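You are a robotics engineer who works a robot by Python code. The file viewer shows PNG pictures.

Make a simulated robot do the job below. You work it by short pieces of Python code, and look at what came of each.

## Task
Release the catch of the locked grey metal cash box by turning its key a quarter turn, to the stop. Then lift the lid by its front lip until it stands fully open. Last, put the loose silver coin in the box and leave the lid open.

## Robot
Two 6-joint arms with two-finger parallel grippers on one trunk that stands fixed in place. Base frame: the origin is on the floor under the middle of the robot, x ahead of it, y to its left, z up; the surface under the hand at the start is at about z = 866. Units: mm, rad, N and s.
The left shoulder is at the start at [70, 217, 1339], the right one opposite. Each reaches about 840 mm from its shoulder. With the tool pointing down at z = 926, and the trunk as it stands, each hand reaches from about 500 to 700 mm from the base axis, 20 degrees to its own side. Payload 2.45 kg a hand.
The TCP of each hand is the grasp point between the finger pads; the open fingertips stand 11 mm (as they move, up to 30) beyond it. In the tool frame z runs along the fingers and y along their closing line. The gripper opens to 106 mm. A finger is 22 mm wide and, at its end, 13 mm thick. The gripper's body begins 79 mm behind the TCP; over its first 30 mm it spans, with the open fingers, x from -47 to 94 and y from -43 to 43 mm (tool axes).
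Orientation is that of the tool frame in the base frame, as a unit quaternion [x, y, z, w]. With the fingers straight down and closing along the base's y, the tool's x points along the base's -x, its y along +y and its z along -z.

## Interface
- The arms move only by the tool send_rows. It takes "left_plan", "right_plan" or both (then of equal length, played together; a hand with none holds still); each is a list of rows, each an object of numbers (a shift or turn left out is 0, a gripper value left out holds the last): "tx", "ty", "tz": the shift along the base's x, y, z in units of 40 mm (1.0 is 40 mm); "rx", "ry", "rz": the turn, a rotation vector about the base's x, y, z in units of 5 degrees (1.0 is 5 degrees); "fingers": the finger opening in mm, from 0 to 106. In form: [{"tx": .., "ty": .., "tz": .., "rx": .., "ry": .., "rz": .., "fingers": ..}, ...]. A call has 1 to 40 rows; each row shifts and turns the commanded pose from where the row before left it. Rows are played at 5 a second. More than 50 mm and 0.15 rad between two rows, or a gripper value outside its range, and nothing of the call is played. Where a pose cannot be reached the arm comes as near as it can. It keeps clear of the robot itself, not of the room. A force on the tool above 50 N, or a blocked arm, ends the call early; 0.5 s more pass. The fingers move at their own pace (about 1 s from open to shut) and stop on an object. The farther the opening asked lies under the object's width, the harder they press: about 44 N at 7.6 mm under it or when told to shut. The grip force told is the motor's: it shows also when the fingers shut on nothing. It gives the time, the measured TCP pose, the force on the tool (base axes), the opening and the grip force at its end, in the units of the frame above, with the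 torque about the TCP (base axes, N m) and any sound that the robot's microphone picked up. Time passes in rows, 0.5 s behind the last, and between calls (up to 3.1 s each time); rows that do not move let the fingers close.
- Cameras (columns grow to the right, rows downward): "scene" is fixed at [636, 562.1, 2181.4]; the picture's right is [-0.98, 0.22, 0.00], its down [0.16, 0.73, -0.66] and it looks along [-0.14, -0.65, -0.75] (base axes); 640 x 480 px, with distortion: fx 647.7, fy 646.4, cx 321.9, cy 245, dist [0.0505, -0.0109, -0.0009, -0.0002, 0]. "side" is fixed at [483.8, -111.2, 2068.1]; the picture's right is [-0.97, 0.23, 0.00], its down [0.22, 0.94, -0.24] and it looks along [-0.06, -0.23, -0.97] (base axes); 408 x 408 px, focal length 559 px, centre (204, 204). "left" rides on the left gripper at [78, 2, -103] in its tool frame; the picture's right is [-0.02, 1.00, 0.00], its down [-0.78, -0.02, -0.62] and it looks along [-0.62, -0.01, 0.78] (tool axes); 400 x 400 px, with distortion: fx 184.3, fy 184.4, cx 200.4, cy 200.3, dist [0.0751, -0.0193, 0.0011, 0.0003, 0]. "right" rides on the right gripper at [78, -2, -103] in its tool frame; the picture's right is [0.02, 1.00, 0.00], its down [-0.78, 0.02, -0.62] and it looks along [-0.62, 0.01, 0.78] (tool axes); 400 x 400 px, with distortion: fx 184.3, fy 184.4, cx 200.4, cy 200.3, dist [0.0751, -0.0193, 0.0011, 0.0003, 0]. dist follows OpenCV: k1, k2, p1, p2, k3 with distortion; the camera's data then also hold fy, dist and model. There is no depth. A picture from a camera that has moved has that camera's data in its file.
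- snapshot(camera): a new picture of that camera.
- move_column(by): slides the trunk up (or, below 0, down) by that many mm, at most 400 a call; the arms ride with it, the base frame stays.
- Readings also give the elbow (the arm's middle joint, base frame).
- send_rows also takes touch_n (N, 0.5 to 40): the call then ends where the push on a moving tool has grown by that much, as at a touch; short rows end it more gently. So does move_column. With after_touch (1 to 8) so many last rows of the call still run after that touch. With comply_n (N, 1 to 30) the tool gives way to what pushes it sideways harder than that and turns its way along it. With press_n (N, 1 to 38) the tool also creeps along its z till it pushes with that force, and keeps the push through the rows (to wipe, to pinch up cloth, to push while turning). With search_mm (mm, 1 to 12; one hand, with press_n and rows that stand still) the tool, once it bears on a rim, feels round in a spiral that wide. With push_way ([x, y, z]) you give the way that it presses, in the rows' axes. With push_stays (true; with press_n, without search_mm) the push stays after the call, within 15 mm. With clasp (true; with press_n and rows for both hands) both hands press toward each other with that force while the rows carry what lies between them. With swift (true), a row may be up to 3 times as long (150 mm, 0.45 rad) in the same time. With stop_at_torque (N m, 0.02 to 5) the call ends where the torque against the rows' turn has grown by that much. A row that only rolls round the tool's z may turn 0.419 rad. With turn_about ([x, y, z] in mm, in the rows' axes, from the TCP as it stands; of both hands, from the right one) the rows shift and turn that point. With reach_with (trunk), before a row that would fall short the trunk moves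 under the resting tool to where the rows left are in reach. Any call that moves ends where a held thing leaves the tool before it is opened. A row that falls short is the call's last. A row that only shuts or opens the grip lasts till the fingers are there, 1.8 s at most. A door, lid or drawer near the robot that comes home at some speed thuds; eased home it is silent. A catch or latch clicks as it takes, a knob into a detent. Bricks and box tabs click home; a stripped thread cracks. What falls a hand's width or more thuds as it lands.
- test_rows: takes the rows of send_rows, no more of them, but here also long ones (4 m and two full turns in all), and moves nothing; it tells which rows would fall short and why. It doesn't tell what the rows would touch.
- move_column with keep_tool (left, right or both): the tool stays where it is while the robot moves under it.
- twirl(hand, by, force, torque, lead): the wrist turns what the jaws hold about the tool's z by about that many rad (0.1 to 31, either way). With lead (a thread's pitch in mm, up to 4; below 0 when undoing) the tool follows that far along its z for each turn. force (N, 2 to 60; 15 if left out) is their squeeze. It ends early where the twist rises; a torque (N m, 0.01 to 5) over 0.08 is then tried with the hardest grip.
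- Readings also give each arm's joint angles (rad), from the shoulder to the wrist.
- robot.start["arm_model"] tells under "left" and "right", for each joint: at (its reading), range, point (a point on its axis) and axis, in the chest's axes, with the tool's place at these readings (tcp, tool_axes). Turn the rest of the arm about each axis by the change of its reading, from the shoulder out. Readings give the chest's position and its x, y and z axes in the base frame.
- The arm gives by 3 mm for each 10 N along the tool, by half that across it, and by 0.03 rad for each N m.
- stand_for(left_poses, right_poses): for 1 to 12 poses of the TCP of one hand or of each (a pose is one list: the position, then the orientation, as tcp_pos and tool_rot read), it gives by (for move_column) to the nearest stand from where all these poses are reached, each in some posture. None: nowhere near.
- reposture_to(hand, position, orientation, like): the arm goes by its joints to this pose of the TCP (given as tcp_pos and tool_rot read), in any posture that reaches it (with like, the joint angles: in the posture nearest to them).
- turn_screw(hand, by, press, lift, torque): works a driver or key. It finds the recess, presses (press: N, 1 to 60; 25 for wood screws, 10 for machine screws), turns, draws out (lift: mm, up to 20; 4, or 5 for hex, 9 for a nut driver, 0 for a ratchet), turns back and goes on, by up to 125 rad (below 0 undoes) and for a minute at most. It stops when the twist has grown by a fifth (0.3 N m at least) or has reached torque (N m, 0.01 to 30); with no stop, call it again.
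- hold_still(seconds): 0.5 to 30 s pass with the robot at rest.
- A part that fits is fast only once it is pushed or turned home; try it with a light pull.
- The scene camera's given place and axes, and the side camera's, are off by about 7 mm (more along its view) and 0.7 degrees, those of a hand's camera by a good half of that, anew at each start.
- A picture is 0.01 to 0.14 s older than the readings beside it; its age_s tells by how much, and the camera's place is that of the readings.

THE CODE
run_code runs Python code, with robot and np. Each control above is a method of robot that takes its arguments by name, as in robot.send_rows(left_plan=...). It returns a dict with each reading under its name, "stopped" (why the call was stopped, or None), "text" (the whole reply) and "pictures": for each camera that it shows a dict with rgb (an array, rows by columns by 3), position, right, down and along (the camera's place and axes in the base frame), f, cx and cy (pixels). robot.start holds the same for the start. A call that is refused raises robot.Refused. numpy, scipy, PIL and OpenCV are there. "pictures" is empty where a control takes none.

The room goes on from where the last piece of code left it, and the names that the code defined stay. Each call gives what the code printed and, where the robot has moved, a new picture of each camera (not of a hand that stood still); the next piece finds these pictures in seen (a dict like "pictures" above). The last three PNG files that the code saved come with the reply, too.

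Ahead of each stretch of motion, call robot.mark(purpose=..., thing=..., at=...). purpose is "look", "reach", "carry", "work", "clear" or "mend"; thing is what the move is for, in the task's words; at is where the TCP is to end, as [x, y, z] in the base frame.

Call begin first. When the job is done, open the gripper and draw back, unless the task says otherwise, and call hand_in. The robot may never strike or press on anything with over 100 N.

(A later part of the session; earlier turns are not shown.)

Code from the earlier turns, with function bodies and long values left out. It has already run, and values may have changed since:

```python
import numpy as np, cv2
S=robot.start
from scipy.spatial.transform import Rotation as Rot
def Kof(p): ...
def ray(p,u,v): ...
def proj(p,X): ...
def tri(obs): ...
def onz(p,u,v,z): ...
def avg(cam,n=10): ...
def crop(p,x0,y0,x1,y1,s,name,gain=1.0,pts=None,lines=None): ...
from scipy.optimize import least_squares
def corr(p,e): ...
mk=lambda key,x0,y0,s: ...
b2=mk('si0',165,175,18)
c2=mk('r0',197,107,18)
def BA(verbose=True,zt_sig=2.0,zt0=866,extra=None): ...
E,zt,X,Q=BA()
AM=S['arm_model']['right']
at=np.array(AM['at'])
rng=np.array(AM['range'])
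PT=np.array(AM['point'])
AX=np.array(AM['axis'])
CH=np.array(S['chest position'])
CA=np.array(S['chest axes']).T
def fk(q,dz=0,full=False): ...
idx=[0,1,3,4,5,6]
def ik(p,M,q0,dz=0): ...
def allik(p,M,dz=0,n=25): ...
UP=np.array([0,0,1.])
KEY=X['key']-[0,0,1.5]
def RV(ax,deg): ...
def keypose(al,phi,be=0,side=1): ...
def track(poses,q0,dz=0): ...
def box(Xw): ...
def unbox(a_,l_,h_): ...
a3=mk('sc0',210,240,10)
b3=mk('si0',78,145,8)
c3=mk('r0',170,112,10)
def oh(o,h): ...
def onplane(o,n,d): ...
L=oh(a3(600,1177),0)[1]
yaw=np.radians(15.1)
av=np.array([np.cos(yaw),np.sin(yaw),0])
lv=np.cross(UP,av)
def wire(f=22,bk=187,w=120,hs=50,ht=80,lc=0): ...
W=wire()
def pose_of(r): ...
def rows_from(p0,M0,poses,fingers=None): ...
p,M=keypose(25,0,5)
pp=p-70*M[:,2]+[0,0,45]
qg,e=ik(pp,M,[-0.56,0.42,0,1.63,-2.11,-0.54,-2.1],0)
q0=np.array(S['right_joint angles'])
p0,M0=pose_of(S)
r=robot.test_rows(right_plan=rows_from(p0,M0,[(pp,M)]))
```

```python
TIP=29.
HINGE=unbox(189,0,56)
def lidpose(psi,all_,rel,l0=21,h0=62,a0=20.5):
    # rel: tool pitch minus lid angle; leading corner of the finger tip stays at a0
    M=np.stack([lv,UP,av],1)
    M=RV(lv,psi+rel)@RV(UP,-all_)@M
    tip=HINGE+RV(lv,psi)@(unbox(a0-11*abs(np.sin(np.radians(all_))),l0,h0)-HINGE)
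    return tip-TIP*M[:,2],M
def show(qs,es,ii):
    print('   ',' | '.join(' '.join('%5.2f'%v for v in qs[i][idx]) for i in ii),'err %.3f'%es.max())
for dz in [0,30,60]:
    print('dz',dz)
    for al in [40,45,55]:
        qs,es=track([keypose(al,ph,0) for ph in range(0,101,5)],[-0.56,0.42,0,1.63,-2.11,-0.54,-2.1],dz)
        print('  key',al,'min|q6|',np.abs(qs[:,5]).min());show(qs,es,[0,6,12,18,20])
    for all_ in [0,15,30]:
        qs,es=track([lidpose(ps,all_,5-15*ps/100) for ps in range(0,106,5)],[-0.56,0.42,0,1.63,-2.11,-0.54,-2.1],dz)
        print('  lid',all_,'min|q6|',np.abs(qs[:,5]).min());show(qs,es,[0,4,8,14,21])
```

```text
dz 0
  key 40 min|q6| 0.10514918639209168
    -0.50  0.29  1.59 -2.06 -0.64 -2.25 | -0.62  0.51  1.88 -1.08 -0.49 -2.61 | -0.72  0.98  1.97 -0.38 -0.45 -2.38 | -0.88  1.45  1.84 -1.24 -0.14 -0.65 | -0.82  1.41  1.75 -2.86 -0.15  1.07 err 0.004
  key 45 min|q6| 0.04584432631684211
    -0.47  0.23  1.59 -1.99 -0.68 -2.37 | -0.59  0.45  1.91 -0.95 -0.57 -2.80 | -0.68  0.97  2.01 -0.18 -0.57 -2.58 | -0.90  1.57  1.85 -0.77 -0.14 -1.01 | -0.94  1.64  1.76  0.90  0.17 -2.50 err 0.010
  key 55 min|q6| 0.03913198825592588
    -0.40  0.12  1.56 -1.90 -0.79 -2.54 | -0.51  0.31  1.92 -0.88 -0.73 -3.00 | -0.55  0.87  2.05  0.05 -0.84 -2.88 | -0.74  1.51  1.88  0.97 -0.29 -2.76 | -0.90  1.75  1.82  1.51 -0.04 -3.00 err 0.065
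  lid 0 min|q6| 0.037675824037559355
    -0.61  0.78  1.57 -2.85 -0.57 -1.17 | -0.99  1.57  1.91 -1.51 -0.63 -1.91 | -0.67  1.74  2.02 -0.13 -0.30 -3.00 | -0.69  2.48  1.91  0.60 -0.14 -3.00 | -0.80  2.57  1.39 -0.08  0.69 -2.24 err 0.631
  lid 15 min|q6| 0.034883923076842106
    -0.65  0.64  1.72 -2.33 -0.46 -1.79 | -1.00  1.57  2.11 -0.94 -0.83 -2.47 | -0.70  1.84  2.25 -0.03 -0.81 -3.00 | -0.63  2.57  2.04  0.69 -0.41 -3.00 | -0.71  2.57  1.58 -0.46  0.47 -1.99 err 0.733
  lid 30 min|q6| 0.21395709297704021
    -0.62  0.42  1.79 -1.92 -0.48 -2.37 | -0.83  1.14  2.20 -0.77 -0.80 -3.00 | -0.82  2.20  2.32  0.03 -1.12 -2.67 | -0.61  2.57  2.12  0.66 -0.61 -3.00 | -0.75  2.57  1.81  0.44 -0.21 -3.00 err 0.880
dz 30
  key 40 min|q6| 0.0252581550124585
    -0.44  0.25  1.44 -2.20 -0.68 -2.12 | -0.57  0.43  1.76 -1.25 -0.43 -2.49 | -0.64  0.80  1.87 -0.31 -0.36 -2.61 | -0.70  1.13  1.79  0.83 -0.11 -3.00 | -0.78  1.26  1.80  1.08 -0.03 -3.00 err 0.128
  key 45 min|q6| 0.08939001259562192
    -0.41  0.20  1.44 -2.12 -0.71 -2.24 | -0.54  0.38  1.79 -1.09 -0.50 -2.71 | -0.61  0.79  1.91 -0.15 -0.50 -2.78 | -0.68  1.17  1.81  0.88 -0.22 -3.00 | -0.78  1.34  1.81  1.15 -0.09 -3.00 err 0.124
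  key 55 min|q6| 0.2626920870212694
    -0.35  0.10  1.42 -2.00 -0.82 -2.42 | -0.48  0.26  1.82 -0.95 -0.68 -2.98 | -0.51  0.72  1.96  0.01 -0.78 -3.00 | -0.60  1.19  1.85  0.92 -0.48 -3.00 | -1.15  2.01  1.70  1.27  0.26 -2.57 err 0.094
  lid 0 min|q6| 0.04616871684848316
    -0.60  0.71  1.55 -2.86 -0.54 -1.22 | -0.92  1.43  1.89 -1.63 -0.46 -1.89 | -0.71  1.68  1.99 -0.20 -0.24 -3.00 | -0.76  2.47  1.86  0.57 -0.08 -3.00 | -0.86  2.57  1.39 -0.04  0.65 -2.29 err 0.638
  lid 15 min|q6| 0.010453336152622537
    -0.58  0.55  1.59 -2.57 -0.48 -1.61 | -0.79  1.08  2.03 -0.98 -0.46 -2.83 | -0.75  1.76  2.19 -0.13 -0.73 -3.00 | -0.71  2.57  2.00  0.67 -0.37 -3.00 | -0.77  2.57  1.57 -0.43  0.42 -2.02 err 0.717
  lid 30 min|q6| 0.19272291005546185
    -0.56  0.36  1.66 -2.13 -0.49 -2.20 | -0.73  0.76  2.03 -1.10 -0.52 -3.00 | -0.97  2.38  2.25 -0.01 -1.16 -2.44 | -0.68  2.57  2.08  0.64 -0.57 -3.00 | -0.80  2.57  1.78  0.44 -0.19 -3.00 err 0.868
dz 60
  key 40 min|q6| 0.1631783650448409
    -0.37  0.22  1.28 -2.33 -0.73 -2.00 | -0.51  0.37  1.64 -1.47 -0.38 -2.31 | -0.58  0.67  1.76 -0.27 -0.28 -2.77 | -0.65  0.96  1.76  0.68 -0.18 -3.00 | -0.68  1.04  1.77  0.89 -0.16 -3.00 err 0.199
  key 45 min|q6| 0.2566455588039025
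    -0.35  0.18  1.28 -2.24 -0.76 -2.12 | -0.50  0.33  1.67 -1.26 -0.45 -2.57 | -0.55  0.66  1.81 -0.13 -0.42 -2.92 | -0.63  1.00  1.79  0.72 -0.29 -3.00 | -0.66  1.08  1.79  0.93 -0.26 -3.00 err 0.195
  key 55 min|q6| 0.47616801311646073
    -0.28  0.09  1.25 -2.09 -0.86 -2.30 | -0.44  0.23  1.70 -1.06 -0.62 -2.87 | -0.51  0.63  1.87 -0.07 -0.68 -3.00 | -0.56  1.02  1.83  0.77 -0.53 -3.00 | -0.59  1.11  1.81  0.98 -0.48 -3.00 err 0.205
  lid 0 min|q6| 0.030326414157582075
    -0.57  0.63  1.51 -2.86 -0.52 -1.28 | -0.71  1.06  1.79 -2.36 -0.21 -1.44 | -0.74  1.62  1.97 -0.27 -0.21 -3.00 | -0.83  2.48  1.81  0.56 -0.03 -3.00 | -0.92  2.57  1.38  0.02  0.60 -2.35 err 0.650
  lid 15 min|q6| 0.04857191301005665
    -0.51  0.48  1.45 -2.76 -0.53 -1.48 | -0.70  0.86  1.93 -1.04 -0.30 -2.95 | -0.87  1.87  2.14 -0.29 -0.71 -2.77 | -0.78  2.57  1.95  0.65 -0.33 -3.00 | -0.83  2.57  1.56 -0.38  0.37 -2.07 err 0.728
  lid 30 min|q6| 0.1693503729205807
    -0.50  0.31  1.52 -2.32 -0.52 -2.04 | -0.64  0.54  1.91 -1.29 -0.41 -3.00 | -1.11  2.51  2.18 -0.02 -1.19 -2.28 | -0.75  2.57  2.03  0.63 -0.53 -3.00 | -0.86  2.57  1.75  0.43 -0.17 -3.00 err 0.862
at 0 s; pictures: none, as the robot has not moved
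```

```python
FL=np.diag([-1.,-1,1])
fl=lambda pm:(pm[0],pm[1]@FL)
for dz in [0,60,110]:
    print('dz',dz)
    for al in [40,45,55]:
      for q0 in ([-0.56,0.42,0,1.63,-2.11,-0.54,1.0],[-0.56,0.42,0,1.63,1.0,0.54,-2.1]):
        qs,es=track([fl(keypose(al,ph,0)) for ph in range(0,101,5)],q0,dz)
        print('  key',al,'min|q6| %.2f'%np.abs(qs[:,5]).min());show(qs,es,[0,6,12,18,20])
    for all_ in [0,15,30]:
      for q0 in ([-0.56,0.42,0,1.63,-2.11,-0.54,1.0],[-0.56,0.42,0,1.63,1.0,0.54,-2.1]):
        qs,es=track([fl(lidpose(ps,all_,5-20*ps/100)) for ps in range(0,106,5)],q0,dz)
        print('  lid',all_,'min|q6| %.2f'%np.abs(qs[:,5]).min());show(qs,es,[0,4,8,14,21])
```

```text
0.51  1.88 -1.08 -0.49  0.53 | -0.72  0.98  1.97 -0.38 -0.45  0.76 | -0.88  1.45  1.84 -1.24 -0.14  2.49 | -0.90  1.51  1.82 -1.58 -0.14  3.00 err 0.077
  key 40 min|q6| 0.11
    -0.50  0.29  1.59  1.08  0.64 -2.25 | -0.62  0.51  1.88  2.07  0.49 -2.61 | -0.72  0.98  1.97  2.76  0.45 -2.38 | -0.88  1.45  1.84  1.90  0.14 -0.65 | -0.81  1.39  1.75  0.13  0.15  1.20 err 0.000
  key 45 min|q6| 0.08
    -0.47  0.23  1.59 -1.99 -0.68  0.77 | -0.59  0.45  1.91 -0.95 -0.57  0.34 | -0.68  0.97  2.01 -0.18 -0.57  0.56 | -0.90  1.57  1.86 -0.77 -0.14  2.13 | -0.94  1.64  1.76  0.90  0.17  0.64 err 0.010
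  key 45 min|q6| 0.01
    -0.47  0.23  1.59  1.15  0.68 -2.37 | -0.59  0.45  1.91  2.19  0.57 -2.80 | -0.71  0.98  2.01  2.86  0.55 -2.48 | -0.90  1.57  1.85  2.37  0.14 -1.01 | -0.81  1.48  1.76  2.86 -0.12 -1.45 err 0.049
  key 55 min|q6| 0.12
    -0.40  0.12  1.56 -1.90 -0.79  0.60 | -0.50  0.31  1.93 -0.85 -0.75  0.09 | -0.55  0.86  2.05  0.05 -0.84  0.26 | -0.74  1.51  1.88  0.97 -0.29  0.38 | -0.90  1.74  1.77  2.71 -0.12 -1.07 err 0.000
  key 55 min|q6| 0.00
    -0.40  0.12  1.56  1.24  0.79 -2.54 | -0.51  0.31  1.92  2.26  0.73 -3.00 | -0.60  0.70  2.04  2.86  0.77 -2.80 | -0.96  1.83  1.85  2.86  0.14 -1.25 | -0.90  1.74  1.77  2.71 -0.12 -1.07 err 0.159
  lid 0 min|q6| 0.30
    -0.61  0.78  1.57 -2.85 -0.57  1.97 | -1.00  1.57  1.91 -1.53 -0.64  1.24 | -0.55  1.57  2.04  0.46 -0.34 -0.58 | -0.58  2.39  1.83  2.28 -0.31 -1.63 | -0.73  2.57  1.52  2.86 -0.54 -2.08 err 0.576
  lid 0 min|q6| 0.07
    -0.61  0.78  1.57  0.29  0.57 -1.17 | -1.00  1.57  1.91  1.62  0.64 -1.90 | -0.68  1.67  2.01  2.86  0.28 -2.93 | -0.58  2.39  1.83  2.28 -0.31 -1.63 | -0.73  2.57  1.52  2.86 -0.54 -2.08 err 0.576
  lid 15 min|q6| 0.32
    -0.65  0.64  1.72 -2.33 -0.46  1.35 | -1.01  1.57  2.11 -0.97 -0.84  0.69 | -0.60  1.57  2.25  0.02 -0.79 -0.18 | -0.59  2.57  1.97  1.29 -0.34 -0.48 | -0.71  2.57  1.60  2.67 -0.42 -1.97 err 0.645
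  lid 15 min|q6| 0.32
    -0.65  0.64  1.72  0.81  0.46 -1.79 | -1.01  1.57  2.11  2.17  0.84 -2.45 | -0.76  1.73  2.23  2.86  0.81 -2.92 | -0.59  2.57  1.97  1.29 -0.34 -0.48 | -0.71  2.57  1.60  2.67 -0.42 -1.97 err 0.645
  lid 30 min|q6| 0.47
    -0.62  0.42  1.79 -1.92 -0.48  0.77 | -0.70  0.77  2.17 -0.76 -0.69 -0.23 | -0.44  0.96  2.32 -0.08 -1.08 -0.75 |  0.31  0.25  2.02 -0.15 -1.74 -1.77 |  0.97 -0.02  1.02 -0.53 -1.80 -1.99 err 0.000
  lid 30 min|q6| 0.31
    -0.62  0.42  1.79  1.22  0.48 -2.37 | -0.82  1.09  2.19  2.32  0.77 -3.00 | -0.75  1.67  2.28  2.86  0.96 -3.00 | -0.58  2.57  2.10  0.82 -0.56 -0.02 | -0.65  2.57  1.75  1.87 -0.31 -1.28 err 0.742
dz 60
  key 40 min|q6| 0.20
    -0.37  0.22  1.28 -2.33 -0.73  1.14 | -0.51  0.37  1.64 -1.47 -0.38  0.83 | -0.58  0.67  1.76 -0.27 -0.28  0.37 | -0.55  0.91  1.64  1.54 -0.25 -0.78 | -0.51  0.92  1.55  1.94 -0.39 -1.04 err 0.000
  key 40 min|q6| 0.00
    -0.37  0.22  1.28  0.81  0.73 -2.00 | -0.51  0.37  1.63  1.67  0.38 -2.31 | -0.58  0.67  1.76  2.86  0.28 -2.77 | -0.55  0.91  1.64  1.54 -0.25 -0.78 | -0.51  0.92  1.55  1.94 -0.39 -1.04 err 0.147
  key 45 min|q6| 0.33
    -0.35  0.18  1.28 -2.24 -0.76  1.02 | -0.50  0.33  1.67 -1.26 -0.45  0.57 | -0.55  0.66  1.81 -0.13 -0.43  0.22 | -0.53  0.93  1.67  1.25 -0.34 -0.46 | -0.48  0.95  1.57  1.71 -0.45 -0.78 err 0.000
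  key 45 min|q6| 0.01
    -0.35  0.18  1.28  0.90  0.76 -2.12 | -0.50  0.33  1.67  1.88  0.45 -2.57 | -0.57  0.63  1.80  2.86  0.40 -2.81 | -0.80  1.21  1.78  2.86  0.01 -1.83 | -0.48  0.95  1.57  1.71 -0.45 -0.78 err 0.199
  key 55 min|q6| 0.61
    -0.28  0.09  1.25 -2.09 -0.86  0.84 | -0.44  0.23  1.70 -1.06 -0.62  0.27 | -0.48  0.61  1.86 -0.02 -0.71  0.05 | -0.45  0.94  1.71  1.04 -0.61 -0.24 | -0.39  0.95  1.59  1.41 -0.67 -0.48 err 0.000
  key 55 min|q6| 0.21
    -0.28  0.09  1.25  1.05  0.86 -2.30 | -0.44  0.23  1.70  2.08  0.62 -2.87 | -0.49  0.50  1.85  2.86  0.67 -2.99 | -1.15  2.01  1.80  2.23  0.25 -0.47 | -1.15  1.99  1.72  1.38  0.22  0.45 err 0.247
  lid 0 min|q6| 0.10
    -0.57  0.63  1.51 -2.86 -0.52  1.87 | -0.70  1.04  1.78 -2.43 -0.22  1.75 | -0.73  1.57  1.96 -0.36 -0.20  0.18 | -0.77  2.44  1.78  2.41 -0.14 -1.74 | -0.83  2.57  1.54  2.86 -0.42 -2.09 err 0.604
  lid 0 min|q6| 0.03
    -0.44  0.59  1.30 -0.05  0.70 -1.00 | -0.70  1.04  1.78  0.71  0.22 -1.39 | -0.73  1.57  1.96  2.78  0.20 -2.96 | -0.77  2.44  1.78  2.41 -0.14 -1.74 | -0.83  2.57  1.54  2.86 -0.42 -2.09 err 0.604
  lid 15 min|q6| 0.26
    -0.51  0.48  1.45 -2.76 -0.53  1.66 | -0.70  0.84  1.92 -1.13 -0.29  0.26 | -0.62  1.27  2.14 -0.03 -0.61 -0.43 |  0.22  0.51  1.92  0.35 -1.57 -1.64 |  1.00  0.09  0.84 -0.19 -1.73 -1.95 err 0.000
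  lid 15 min|q6| 0.21
    -0.51  0.48  1.45  0.38  0.53 -1.48 | -0.70  0.84  1.92  2.01  0.29 -2.88 | -0.90  1.87  2.13  2.76  0.73 -2.69 | -0.76  2.57  1.92 -2.22  0.28  3.00 | -0.83  2.57  1.58 -0.38  0.31  1.08 err 0.664
  lid 30 min|q6| 0.40
    -0.50  0.31  1.52 -2.32 -0.52  1.10 | -0.62  0.51  1.97 -0.96 -0.47 -0.24 | -0.44  0.63  2.18 -0.21 -0.91 -0.97 |  0.20  0.22  1.96 -0.18 -1.57 -1.73 |  0.90 -0.02  0.96 -0.52 -1.68 -1.92 err 0.000
  lid 30 min|q6| 0.01
    -0.50  0.31  1.52  0.82  0.52 -2.04 | -0.63  0.53  1.90  1.84  0.41 -3.00 | -0.97  2.06  2.18  2.86  0.96 -2.58 | -0.92  2.45  1.91  2.86  0.49 -2.30 | -0.78  2.57  1.72  1.68 -0.22 -1.09 err 0.763
dz 110
  key 40 min|q6| 0.15
    -0.21  0.18  0.94 -2.51 -0.86  1.32 | -0.41  0.29  1.40 -1.92 -0.37  1.22 | -0.47  0.52  1.56 -0.25 -0.15  0.19 | -0.42  0.71  1.44  1.67 -0.34 -1.12 | -0.37  0.73  1.35  1.90 -0.50 -1.20 err 0.000
  key 40 min|q6| 0.02
    -0.21  0.18  0.94  0.63  0.86 -1.82 | -0.41  0.30  1.40  1.23  0.37 -1.92 | -0.47  0.52  1.56  2.86  0.15 -2.92 | -0.42  0.71  1.44  1.67 -0.34 -1.12 | -0.37  0.73  1.35  1.90 -0.50 -1.20 err 0.146
  key 45 min|q6| 0.30
    -0.19  0.14  0.94 -2.41 -0.89  1.22 | -0.40  0.26  1.44 -1.63 -0.41  0.91 | -0.46  0.51  1.61 -0.13 -0.30  0.07 | -0.41  0.73  1.49  1.36 -0.41 -0.80 | -0.35  0.75  1.38  1.68 -0.54 -0.97 err 0.000
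  key 45 min|q6| 0.07
    -0.19  0.14  0.94  0.73  0.89 -1.92 | -0.40  0.26  1.44  1.51  0.41 -2.23 | -0.47  0.49  1.60  2.86  0.28 -2.95 | -0.41  0.73  1.49 -1.78  0.41  2.34 | -0.35  0.75  1.38 -1.47  0.54  2.17 err 0.242
  key 55 min|q6| 0.54
    -0.13  0.07  0.90 -2.24 -0.97  1.05 | -0.36  0.18  1.48 -1.30 -0.55  0.50 | -0.41  0.47  1.68 -0.08 -0.58 -0.04 | -0.34  0.74  1.54  1.03 -0.63 -0.47 | -0.28  0.76  1.42  1.35 -0.72 -0.66 err 0.000
  key 55 min|q6| 0.17
    -0.14  0.08  0.91  0.91  0.96 -2.10 | -0.36  0.18  1.48  1.84  0.55 -2.64 | -0.43  0.43  1.67  2.86  0.53 -3.00 | -1.15  1.97  1.80  2.27  0.21 -0.56 | -1.15  1.95  1.74  1.51  0.17  0.28 err 0.403
  lid 0 min|q6| 0.08
    -0.50  0.49  1.39 -2.86 -0.50  1.76 | -0.62  0.82  1.69 -2.86 -0.18  1.98 | -0.53  1.09  1.86 -2.23  0.27  1.63 | -0.07  0.88  1.82 -2.18  0.96  1.47 |  1.24  0.23  0.03 -2.86  0.96  0.98 err 0.732
  lid 0 min|q6| 0.08
    -0.27  0.48  0.99 -0.20  0.87 -0.99 | -0.55  0.78  1.60 -0.22  0.27 -0.69 | -0.53  1.09  1.86 -2.23  0.27  1.63 | -0.07  0.88  1.82 -2.18  0.96  1.47 |  1.24  0.23  0.03 -2.86  0.96  0.98 err 0.732
  lid 15 min|q6| 0.15
    -0.40  0.37  1.25 -2.86 -0.60  1.68 | -0.59  0.63  1.74 -1.67 -0.15  0.62 | -0.51  0.86  2.00  0.10 -0.55 -0.97 |  0.15  0.46  1.85  0.29 -1.44 -1.66 |  0.97  0.09  0.75 -0.19 -1.61 -1.92 err 0.060
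  lid 15 min|q6| 0.05
    -0.37  0.38  1.18  0.17  0.67 -1.36 | -0.59  0.63  1.74  1.47  0.15 -2.52 | -0.83  1.53  2.07  2.76  0.50 -3.00 | -0.99  2.57  1.75  2.86  0.16 -2.10 | -0.93  2.57  1.56  2.86 -0.23 -2.17 err 0.696
  lid 30 min|q6| 0.35
    -0.38  0.25  1.26 -2.56 -0.63  1.31 | -0.55  0.39  1.78 -1.25 -0.36 -0.03 | -0.43  0.47  2.03 -0.30 -0.76 -1.04 |  0.13  0.20  1.88 -0.21 -1.42 -1.69 |  0.87 -0.02  0.86 -0.51 -1.57 -1.86 err 0.000
  lid 30 min|q6| 0.02
    -0.38  0.25  1.26  0.58  0.63 -1.83 | -0.55  0.39  1.75  1.72  0.34 -3.00 | -0.57  0.59  1.83  1.84  0.30 -3.00 | -1.05  2.53  1.84  2.86  0.49 -2.19 | -0.90  2.57  1.68  1.42 -0.14 -0.83 err 0.796
at 0 s; pictures: none, as the robot has not moved
```

```python
AL=48
pg,Mg=fl(keypose(AL,7,0))
robot.mark(purpose='reach',thing='key of the cash box',at=[float(v) for v in pg])
R=robot.move_column(by=75,keep_tool='right')
print(R['text'])
DZ=R['chest position'][2]-CH[2];print(DZ,fk(R['right_joint angles'],DZ))
```

```text
clock: 0.9
left_tcp_pos: [402.9, 335.7, 1244.1]
left_tool_rot: [-0.001, 1.0, 0.001, -0.001]
left_contact_force: [-0.4, 0.0, -0.3]
left_torque: [0.05, 0.02, -0.03]
left_grip_width: 105.9
left_grasp_force: 0.1
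left_joint angles: [-0.014, 2.363, 0.0, 2.061, 2.295, -1.215, 0.36]
left_elbow: [102.2, 424.6, 1556.8]
right_tcp_pos: [390.2, -464.6, 1273.8]
right_tool_rot: [0.001, 1.0, 0.0, -0.001]
right_contact_force: [0.1, 0.2, -0.1]
right_torque: [0.0, 0.01, 0.01]
right_grip_width: 105.9
right_grasp_force: 0.1
right_joint angles: [0.435, 1.574, 0.0, 1.82, 1.689, -1.986, 0.274]
right_elbow: [96.7, -512.0, 1356.9]
right hand out of reach, approached as far as the arm can: row 1
trunk travel left (down, up): [-816.0, 124.0]
chest position: [3.1, -0.7, 1343.2]
chest axes: [[1.0, 0.0, -0.0024], [0.0001, 1.0, 0.0008], [0.0024, -0.0008, 1.0]]
4.2999999999999545 (array([ 387.72, -462.6 , 1274.49]), array([[-1.,  0.,  0.],
       [ 0.,  1.,  0.],
       [-0.,  0., -1.]]))
at 1 s; pictures: scene, left, side
```

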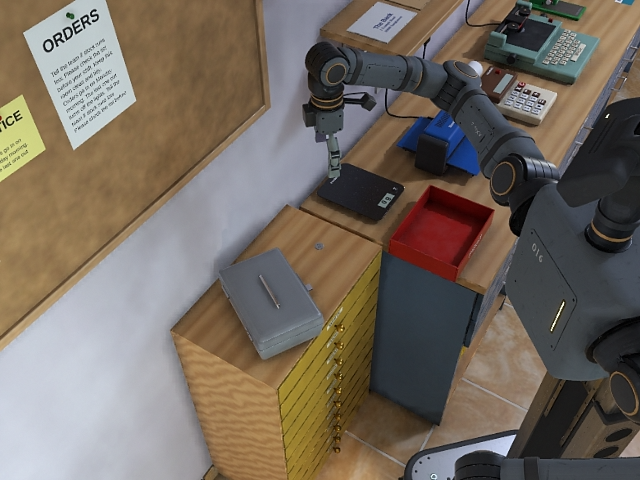

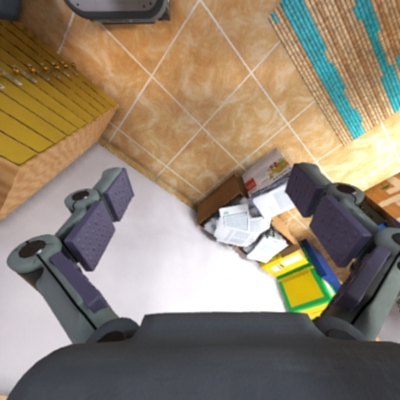

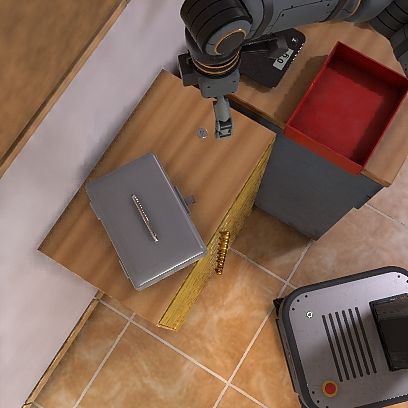

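```python
pp=pg-45*Mg[:,2]+[0,0,12]
qg,e=ik(pp,Mg,[-0.35,0.18,0,1.28,-2.1,-0.76,1.0],75);print(pp,qg,e)
q0=np.array(R['right_joint angles'])
for t in np.linspace(0,1,11):
    q=q0+(qg-q0)*t; p_,M_,J=fk(q,4+71*t,True); print('%.1f'%t,p_,box(p_),M_[:,2],M_[:,0],J[5],J[3])
print()
for pitch,yw,pos in [(55,10,unbox(-85,10,170)),(50,15,unbox(-70,15,140)),(45,20,unbox(-60,20,120))]:
    M1=RV(UP,-yw)@RV(lv,pitch)@np.stack([-UP,lv,av],1)
    for dz in [4,40,75]:
        print(pitch,dz,pos,*ik(pos,M1,[-0.4,0.9,0,1.7,0.5,-0.6,0.],dz))
for ph in [20,30,40,50,60,70]:
    p1,M1=fl(keypose(55,ph,0));p1=p1-M1[:,2]*(45+ph*0.8)
    for dz in [4,75]:
        print(ph,dz,p1,*ik(p1,M1,[-0.4,0.5,0,1.7,0.,-0.6,0.],dz))
```

```text
[ 392.51 -372.28  918.13] [-0.49  0.11  0.    1.48 -2.09 -0.71  0.91] 7.12882460380838e-10
0.0 [ 387.72 -462.6  1274.19] [-72.98 -36.53 409.79] [ 0.  0. -1.] [-1.  0. -0.] [ 386.83 -463.09 1491.19] [  96.74 -513.91 1356.66]
0.1 [ 437.17 -507.34 1220.92] [-36.9  -92.61 356.52] [ 0.11 -0.17 -0.98] [-0.98  0.16 -0.14] [ 413.21 -471.41 1433.58] [ 112.44 -510.86 1320.37]
0.2 [ 469.64 -550.83 1171.19] [ -16.87 -143.05  306.78] [ 0.18 -0.35 -0.92] [-0.93  0.25 -0.28] [ 430.45 -473.85 1370.26] [ 120.01 -501.51 1282.52]
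0.3 [ 485.24 -587.75 1127.49] [ -11.43 -182.77  263.09] [ 0.22 -0.54 -0.81] [-0.87  0.27 -0.42] [ 437.37 -469.9  1303.31] [ 119.26 -486.07 1245.16]
0.4 [ 486.76 -612.7  1091.37] [ -16.47 -207.25  226.96] [ 0.25 -0.71 -0.66] [-0.82  0.21 -0.53] [ 433.28 -459.19 1235.11] [ 110.5  -464.85 1210.33]
0.5 [ 478.79 -621.05 1062.57] [ -26.34 -213.23  198.16] [ 0.28 -0.83 -0.49] [-0.8   0.08 -0.59] [ 418.04 -441.51 1168.24] [  94.48 -438.32 1179.92]
0.6 [ 466.15 -609.69 1038.77] [ -35.57 -198.98  174.37] [ 0.34 -0.89 -0.31] [-0.8 -0.1 -0.6] [ 392.1  -416.87 1105.3 ] [  72.4  -407.04 1155.59]
0.7 [ 452.14 -577.47 1015.96] [ -40.71 -164.22  151.56] [ 0.44 -0.88 -0.15] [-0.79 -0.3  -0.53] [ 356.53 -385.45 1048.78] [  45.78 -371.68 1138.68]
0.8 [ 437.22 -525.2   989.77] [ -41.5  -109.87  125.36] [ 0.57 -0.82 -0.05] [-0.76 -0.51 -0.41] [ 312.94 -347.66 1000.9 ] [  16.42 -332.99 1130.1 ]
0.9 [ 418.82 -455.47  957.19] [-41.09 -37.75  92.79] [ 0.72 -0.7  -0.03] [-0.68 -0.69 -0.25] [ 263.48 -304.09  963.49] [ -13.73 -291.81 1130.33]
1.0 [ 392.51 -372.28  918.13] [-44.83  49.42  53.72] [ 0.84 -0.54 -0.09] [-0.54 -0.83 -0.08] [ 210.64 -255.54  937.82] [ -42.66 -249.02 1139.37]

55 4 [ 363.99 -420.8  1034.41] [-0.5   1.57  0.    2.26  0.73 -1.09  0.96] 0.49185894532285834
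55 40 [ 363.99 -420.8  1034.41] [-0.68  1.57  0.    2.21  0.51 -0.91  1.1 ] 0.4279652310471638
55 75 [ 363.99 -420.8  1034.41] [-0.83  1.57  0.    2.13  0.28 -0.71  1.27] 0.34254934827211664
50 4 [ 377.17 -412.07 1004.41] [-0.77  1.57  0.    2.27  0.16 -0.95  1.45] 0.3762737356430464
50 40 [ 377.17 -412.07 1004.41] [-0.9   1.57  0.    2.18 -0.05 -0.77  1.61] 0.28555665472440284
50 75 [ 377.17 -412.07 1004.41] [-0.98  1.57  0.    2.08 -0.23 -0.6   1.77] 0.17715430929388454
45 4 [ 385.53 -404.64  984.41] [-0.92  1.57  0.    2.24 -0.21 -0.9   1.79] 0.2534528165911257
45 40 [ 385.53 -404.64  984.41] [-1.    1.57  0.    2.15 -0.35 -0.75  1.92] 0.15041330044694867
45 75 [ 385.53 -404.64  984.41] [-1.04  1.57  0.    2.07 -0.46 -0.63  2.03] 0.03562807443022353
20 4 [ 386.06 -359.03  923.32] [-0.64  0.07  0.    1.98 -1.35 -0.67  0.23] 2.438983973547045e-09
20 75 [ 386.06 -359.03  923.32] [-0.55  0.05  0.    1.69 -1.62 -0.64  0.54] 3.849168333782842e-15
30 4 [ 381.45 -359.59  937.33] [-0.69  0.18  0.    2.13 -0.95 -0.75  0.05] 4.296757439245175e-12
30 75 [ 381.45 -359.59  937.33] [-0.61  0.12  0.    1.87 -1.19 -0.62  0.29] 1.6095150576736096e-13
40 4 [ 377.66 -363.13  952.19] [-0.73  0.43  0.    2.26 -0.61 -0.91  0.08] 1.0966778441882589e-14
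40 75 [ 377.66 -363.13  952.19] [-0.66  0.26  0.    2.01 -0.77 -0.7   0.13] 4.9144796990129536e-09
50 4 [ 374.73 -369.91  967.21] [-0.81  0.96  0.    2.35 -0.31 -1.06  0.5 ] 3.8505337502318594e-13
50 75 [ 374.73 -369.91  967.21] [-0.71  0.51  0.    2.12 -0.43 -0.81  0.19] 2.5994851807609773e-09
60 4 [ 372.71 -380.02  981.64] [-0.92  1.57  0.    2.37 -0.11 -1.11  1.12] 0.09526947880858218
60 75 [ 372.71 -380.02  981.64] [-0.8   0.94  0.    2.18 -0.17 -0.83  0.54] 2.7343259629624505e-10
70 4 [ 371.57 -393.42  994.74] [-0.82  1.57  0.    2.34  0.08 -1.06  1.09] 0.24400778912103985
70 75 [ 371.57 -393.42  994.74] [-0.99  1.57  0.    2.18 -0.16 -0.77  1.29] 0.06089057193650988
at 1 s; pictures: none, as the robot has not moved
```

```python
AXn=AX/np.maximum(np.linalg.norm(AX,axis=1,keepdims=True),1e-9)
def fkv(Qs,dz):
    n=len(Qs);Rm=np.tile(np.eye(3),(n,1,1));t=np.zeros((n,3));J=[]
    for i in range(7):
        J.append(Rm@PT[i]+t)
        if i==2: continue
        Ri=Rot.from_rotvec(np.outer(Qs[:,i]-at[i],AXn[i])).as_matrix()
        t=t+np.einsum('nij,nj->ni',Rm,PT[i]-Ri@PT[i]);Rm=Rm@Ri
    o=CH+[0,0,dz]
    return o+(Rm@np.array(AM['tcp'])+t)@CA.T, CA@Rm@np.array(AM['tool_axes']).T,[o+j@CA.T for j in J]
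WN=np.array([-.7071,.7071,0]);WP=X['cabBR'].copy()
TP=np.array([[0,0,30],[0,45,10],[0,-45,10],[100,0,-100],[-47,0,-95],[0,43,-80],[0,-43,-80],[0,0,-217]],float)
def clear(p,M):
    W=p[:,None]+np.einsum('nij,kj->nki',M,TP)
    wall=((W-WP)@WN).min(1)
    B=np.stack([(W-KEY)@av,(W-KEY)@lv,W[...,2]-zt],-1)
    d=np.abs(B-[104.5,0,42])-[83,123,42]
    return wall,np.linalg.norm(np.maximum(d,0),axis=-1).min(1)
def optpath(qa,qb,dz,N=14,wall=130,bx=55,wj=0.45):
    def f(x):
        Qs=np.zeros((N+1,7));Qs[0]=qa;Qs[-1]=qb;Qs[1:-1][:,idx]=x.reshape(-1,6)
        p,M,J=fkv(Qs,dz)
        w,b_=clear(p,M)
        dr=Rot.from_matrix(M[1:]@M[:-1].transpose(0,2,1)).as_rotvec()
        return np.r_[np.diff(p,axis=0).ravel()/200,dr.ravel()*.8,np.diff(Qs,axis=0).ravel()*wj,np.diff(p,2,axis=0).ravel()/150,np.diff(Qs,2,axis=0).ravel()*.5,np.maximum(wall-w,0)/30,np.maximum(bx-b_,0)/30]
    x0=np.linspace(qa,qb,N+1)[1:-1][:,idx]
    lo=np.tile(rng[idx,0]+.1,N-1);hi=rng[:,1]-.1;hi[5]=-0.42;hi=np.tile(hi[idx],N-1)
    s=least_squares(f,np.clip(x0.ravel(),lo+1e-3,hi-1e-3),bounds=(lo,hi),max_nfev=60)
    Qs=np.zeros((N+1,7));Qs[0]=qa;Qs[-1]=qb;Qs[1:-1][:,idx]=s.x.reshape(-1,6);return Qs
PATH={}
for dz in [4,75]:
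    qg,e=ik(pp,Mg,[-0.35,0.18,0,1.28,-2.1,-0.76,1.0],dz)
    Qs=optpath(q0,qg,dz);PATH[dz]=Qs;p_,M_,J=fkv(Qs,dz);w,b_=clear(p_,M_)
    print(dz,'len',np.linalg.norm(np.diff(p_,axis=0),axis=1).sum(),'rot',Rot.from_matrix(M_[1:]@M_[:-1].transpose(0,2,1)).magnitude().sum())
    for i in range(len(Qs)): print(Qs[i][idx],p_[i].round(),M_[i][:,2],'%.0f %.0f'%(w[i],b_[i]))
```

```text
4 len 383.46436546897485 rot 1.7633326017588034
[ 0.43  1.57  1.82  1.69 -1.99  0.27] [ 388. -463. 1274.] [ 0.  0. -1.] 201 310
[ 0.34  1.56  1.94  1.53 -1.91  0.29] [ 401. -458. 1242.] [ 0.04 -0.14 -0.99] 194 276
[ 0.27  1.51  2.04  1.34 -1.87  0.31] [ 411. -453. 1211.] [ 0.09 -0.27 -0.96] 189 244
[ 0.18  1.44  2.13  1.12 -1.86  0.33] [ 418. -448. 1181.] [ 0.15 -0.38 -0.91] 186 213
[ 0.07  1.35  2.21  0.88 -1.84  0.33] [ 424. -444. 1152.] [ 0.22 -0.47 -0.85] 185 179
[-0.05  1.26  2.28  0.62 -1.8   0.31] [ 426. -440. 1123.] [ 0.3  -0.54 -0.79] 187 147
[-0.19  1.16  2.32  0.35 -1.74  0.29] [ 426. -436. 1096.] [ 0.38 -0.59 -0.71] 191 119
[-0.33  1.05  2.34  0.08 -1.63  0.25] [ 424. -433. 1071.] [ 0.47 -0.62 -0.63] 197 95
[-0.45  0.91  2.33 -0.19 -1.49  0.22] [ 419. -429. 1047.] [ 0.55 -0.63 -0.55] 204 75
[-0.56  0.76  2.3  -0.45 -1.3   0.2 ] [ 413. -426. 1025.] [ 0.63 -0.63 -0.46] 214 63
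[-0.63  0.6   2.23 -0.7  -1.1   0.21] [ 405. -421. 1003.] [ 0.69 -0.62 -0.37] 223 59
[-0.67  0.46  2.14 -0.96 -0.92  0.26] [ 398. -413.  982.] [ 0.74 -0.61 -0.28] 233 61
[-0.67  0.33  2.04 -1.24 -0.78  0.35] [ 392. -403.  961.] [ 0.78 -0.6  -0.2 ] 243 57
[-0.66  0.23  1.93 -1.52 -0.7   0.47] [ 390. -389.  940.] [ 0.81 -0.57 -0.14] 255 55
[-0.62  0.16  1.81 -1.81 -0.66  0.61] [ 393. -372.  918.] [ 0.84 -0.54 -0.09] 265 46
75 len 452.897216302132 rot 1.7930982389072159
[ 0.43  1.57  1.82  1.69 -1.99  0.27] [ 388. -463. 1345.] [ 0.  0. -1.] 201 379
[ 0.33  1.55  1.93  1.52 -1.91  0.3 ] [ 402. -459. 1308.] [ 0.04 -0.15 -0.99] 192 339
[ 0.24  1.48  2.03  1.31 -1.87  0.32] [ 413. -455. 1271.] [ 0.08 -0.27 -0.96] 186 302
[ 0.14  1.4   2.12  1.07 -1.85  0.33] [ 421. -452. 1235.] [ 0.14 -0.39 -0.91] 182 265
[ 0.02  1.3   2.19  0.8  -1.82  0.33] [ 426. -449. 1201.] [ 0.21 -0.48 -0.85] 181 226
[-0.11  1.19  2.24  0.52 -1.76  0.31] [ 429. -446. 1167.] [ 0.3  -0.55 -0.78] 182 189
[-0.25  1.07  2.27  0.23 -1.67  0.28] [ 428. -444. 1135.] [ 0.39 -0.59 -0.71] 185 156
[-0.38  0.92  2.26 -0.05 -1.52  0.25] [ 424. -441. 1105.] [ 0.48 -0.62 -0.62] 191 126
[-0.48  0.75  2.23 -0.33 -1.34  0.23] [ 419. -438. 1077.] [ 0.56 -0.63 -0.53] 200 101
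[-0.55  0.58  2.15 -0.6  -1.13  0.24] [ 411. -434. 1050.] [ 0.63 -0.64 -0.44] 210 80
[-0.59  0.42  2.05 -0.89 -0.94  0.3 ] [ 404. -427. 1024.] [ 0.68 -0.64 -0.35] 219 67
[-0.59  0.3   1.93 -1.18 -0.8   0.41] [ 398. -417.  997.] [ 0.72 -0.64 -0.26] 230 62
[-0.57  0.21  1.79 -1.49 -0.73  0.56] [ 393. -405.  971.] [ 0.75 -0.63 -0.2 ] 242 60
[-0.54  0.15  1.64 -1.79 -0.7   0.73] [ 390. -390.  944.] [ 0.79 -0.6  -0.14] 254 55
[-0.49  0.11  1.48 -2.09 -0.71  0.91] [ 393. -372.  918.] [ 0.84 -0.54 -0.09] 265 46
at 1 s; pictures: none, as the robot has not moved
```

```python
from scipy.interpolate import CubicSpline
from scipy.spatial.transform import Slerp
def ease(n,k=0.25):
    t=(np.arange(n)+.5)/n; v=np.minimum(1,np.minimum(t,1-t)/k*0.8+0.2); return np.cumsum(v)/v.sum()
def jposes(Qs,dz,n,pa=None,Ma=None,pb=None,Mb=None):
    cs=CubicSpline(np.linspace(0,1,len(Qs)),Qs);s=np.r_[0,ease(n)]
    p,M,_=fkv(cs(s),dz)
    if pa is not None:
        w=Rot.from_matrix(Ma@M[0].T).as_rotvec();p=p+np.outer(1-s,pa-p[0]);M=Rot.from_rotvec(np.outer(1-s,w)).as_matrix()@M
    if pb is not None:
        w=Rot.from_matrix(Mb@M[-1].T).as_rotvec();p=p+np.outer(s,pb-p[-1]);M=Rot.from_rotvec(np.outer(s,w)).as_matrix()@M
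    return list(zip(p[1:],M[1:]))
def rowmax(rows): return max(np.linalg.norm([r['tx'],r['ty'],r['tz']])*40 for r in rows),max(np.radians(np.linalg.norm([r['rx'],r['ry'],r['rz']])*5) for r in rows)
p0,M0=pose_of(R)
ps=jposes(PATH[4][:13],4.3,15,p0,M0)
rows=rows_from(p0,M0,ps,22);print(rowmax(rows))
print(robot.test_rows(right_plan=rows)['text'])
ps2=ps+jposes(PATH[4][12:],4.3,4)+[(pg,Mg)]
print(robot.test_rows(right_plan=rows_from(p0,M0,ps2,22))['text'])
```

```text
(np.float64(30.841563074297973), np.float64(0.13825042976970364))
every row is in reach
every row is in reach
at 1 s; pictures: scene, side
```

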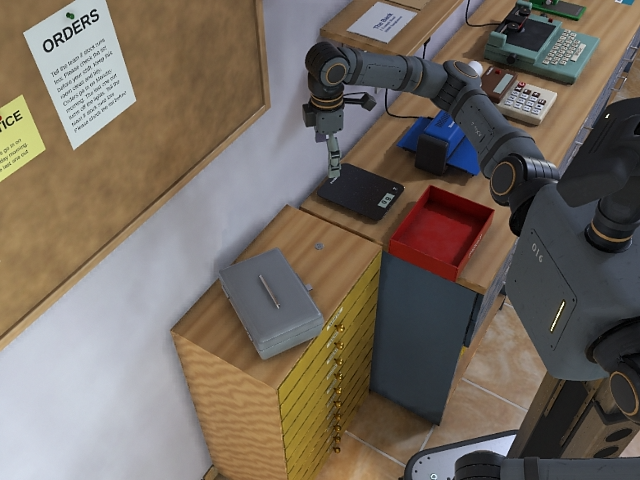

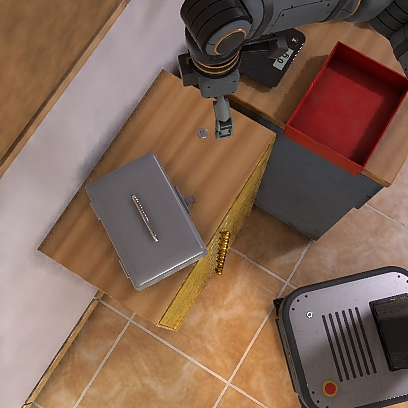

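```python
def rep(r):
    global DZ
    DZ=r['chest position'][2]-CH[2]
    print('\n'.join(l for l in r['text'].split('\n') if not l.startswith('left_') and not l.startswith('chest axes')))
    p,M=pose_of(r);print('stopped:',r['stopped'],'| tcp in box frame',box(p),'tip',box(p+TIP*M[:,2]),'dz %.1f'%DZ)
robot.mark(purpose='reach',thing='key of the cash box',at=[float(v) for v in pg])
R=robot.send_rows(right_plan=rows);rep(R);CMD=ps[-1];print(CMD[0],np.degrees(Rot.from_matrix(pose_of(R)[1]@CMD[1].T).as_rotvec()))
A1={k:avg(k,6) for k in ['scene','side','right']};R1=R
crop(A1['right'],0,0,400,400,3,'c.png',1.2)
```

```text
clock: 5.2
right_tcp_pos: [389.1, -400.4, 961.7]
right_tool_rot: [-0.26, 0.733, -0.527, 0.344]
right_contact_force: [0.3, 0.4, 0.4]
right_torque: [0.02, 0.01, -0.02]
right_grip_width: 22.1
right_grasp_force: 0.0
right_joint angles: [-0.693, 0.326, 0.0, 2.061, -1.237, -0.787, 0.346]
right_elbow: [-88.0, -312.9, 1106.3]
right joints allow a turn about the tool's z of: [2.618, -3.316]
trunk travel left (down, up): [-816.0, 124.0]
chest position: [1.7, 0.8, 1341.7]
stopped: None | tcp in box frame [-55.45  23.16  97.29] tip [-38.16   0.68  91.24] dz 2.8
[ 392.31 -402.92  961.31] [0.06 0.25 0.12]
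at 5 s; pictures: scene, right, side, c.png
```

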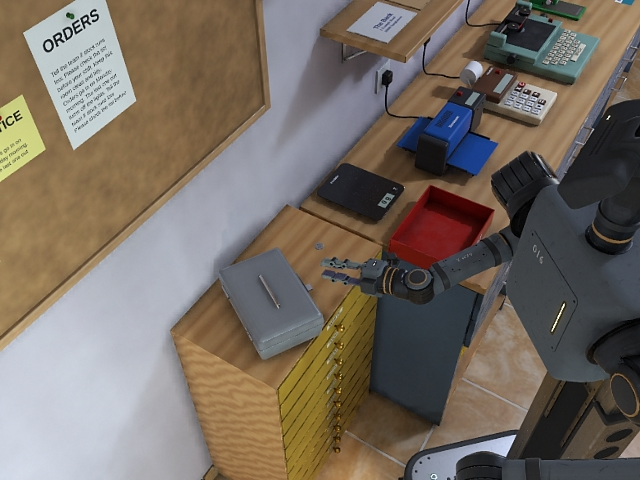

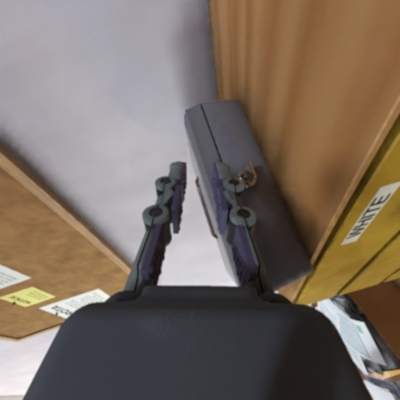

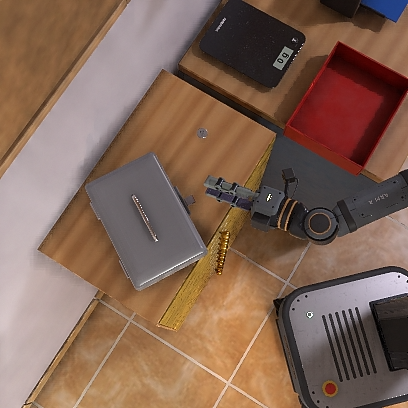

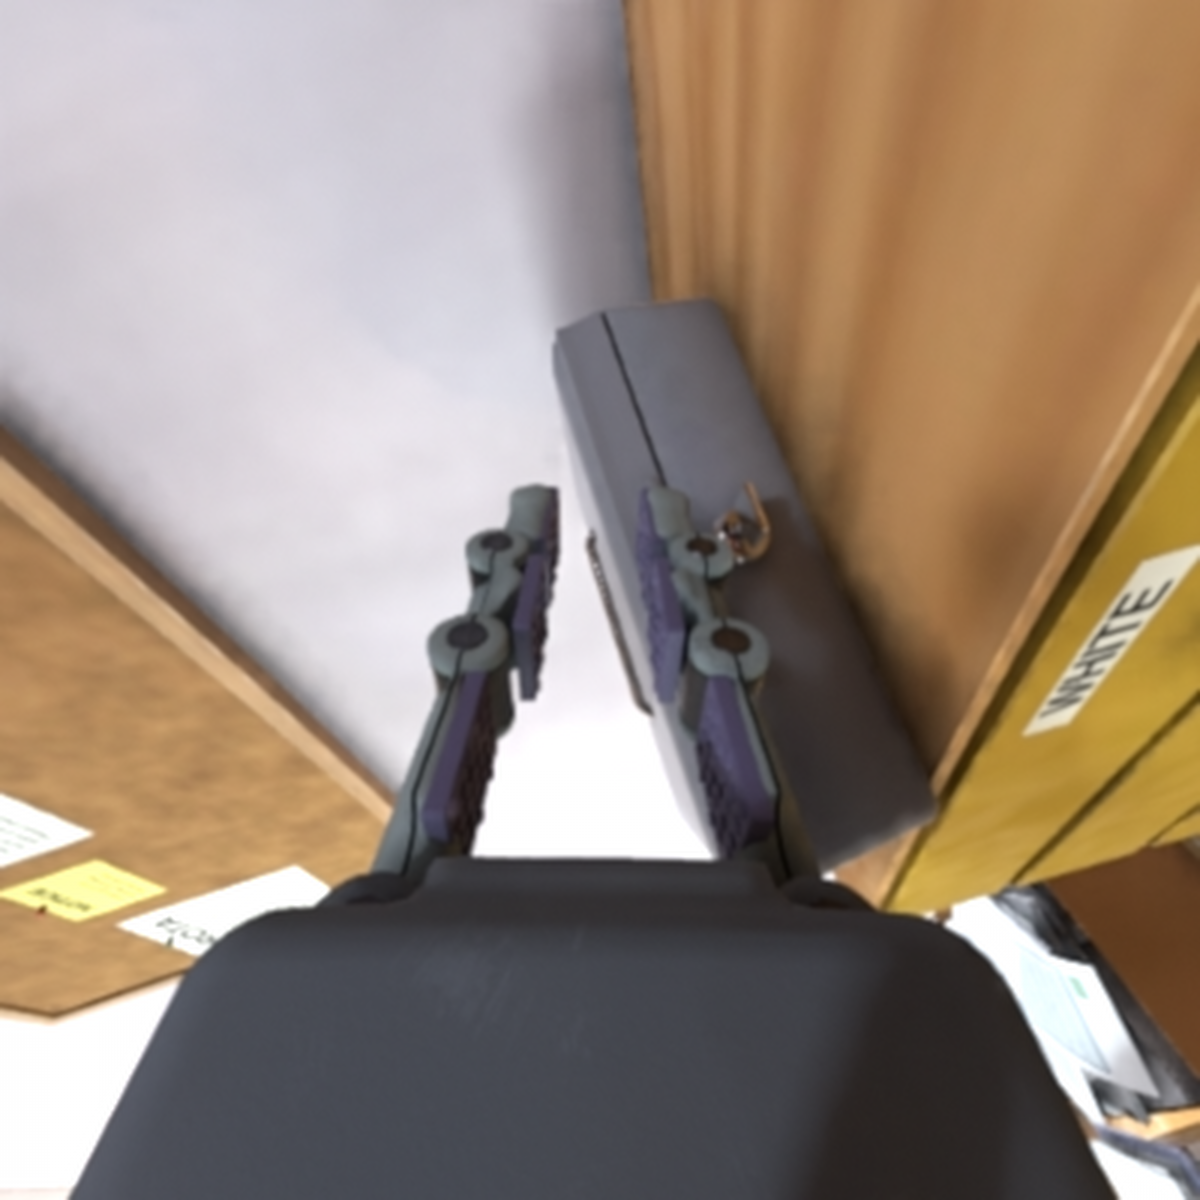

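```python
crop(A1['right'],150,140,280,230,10,'c.png',1.8)
crop(A1['side'],170,160,300,240,10,'b.png',1.6)
crop(A1['scene'],295,240,405,305,12,'a.png',1.6)
```

```text
at 5 s; pictures: c.png, b.png, a.png
```

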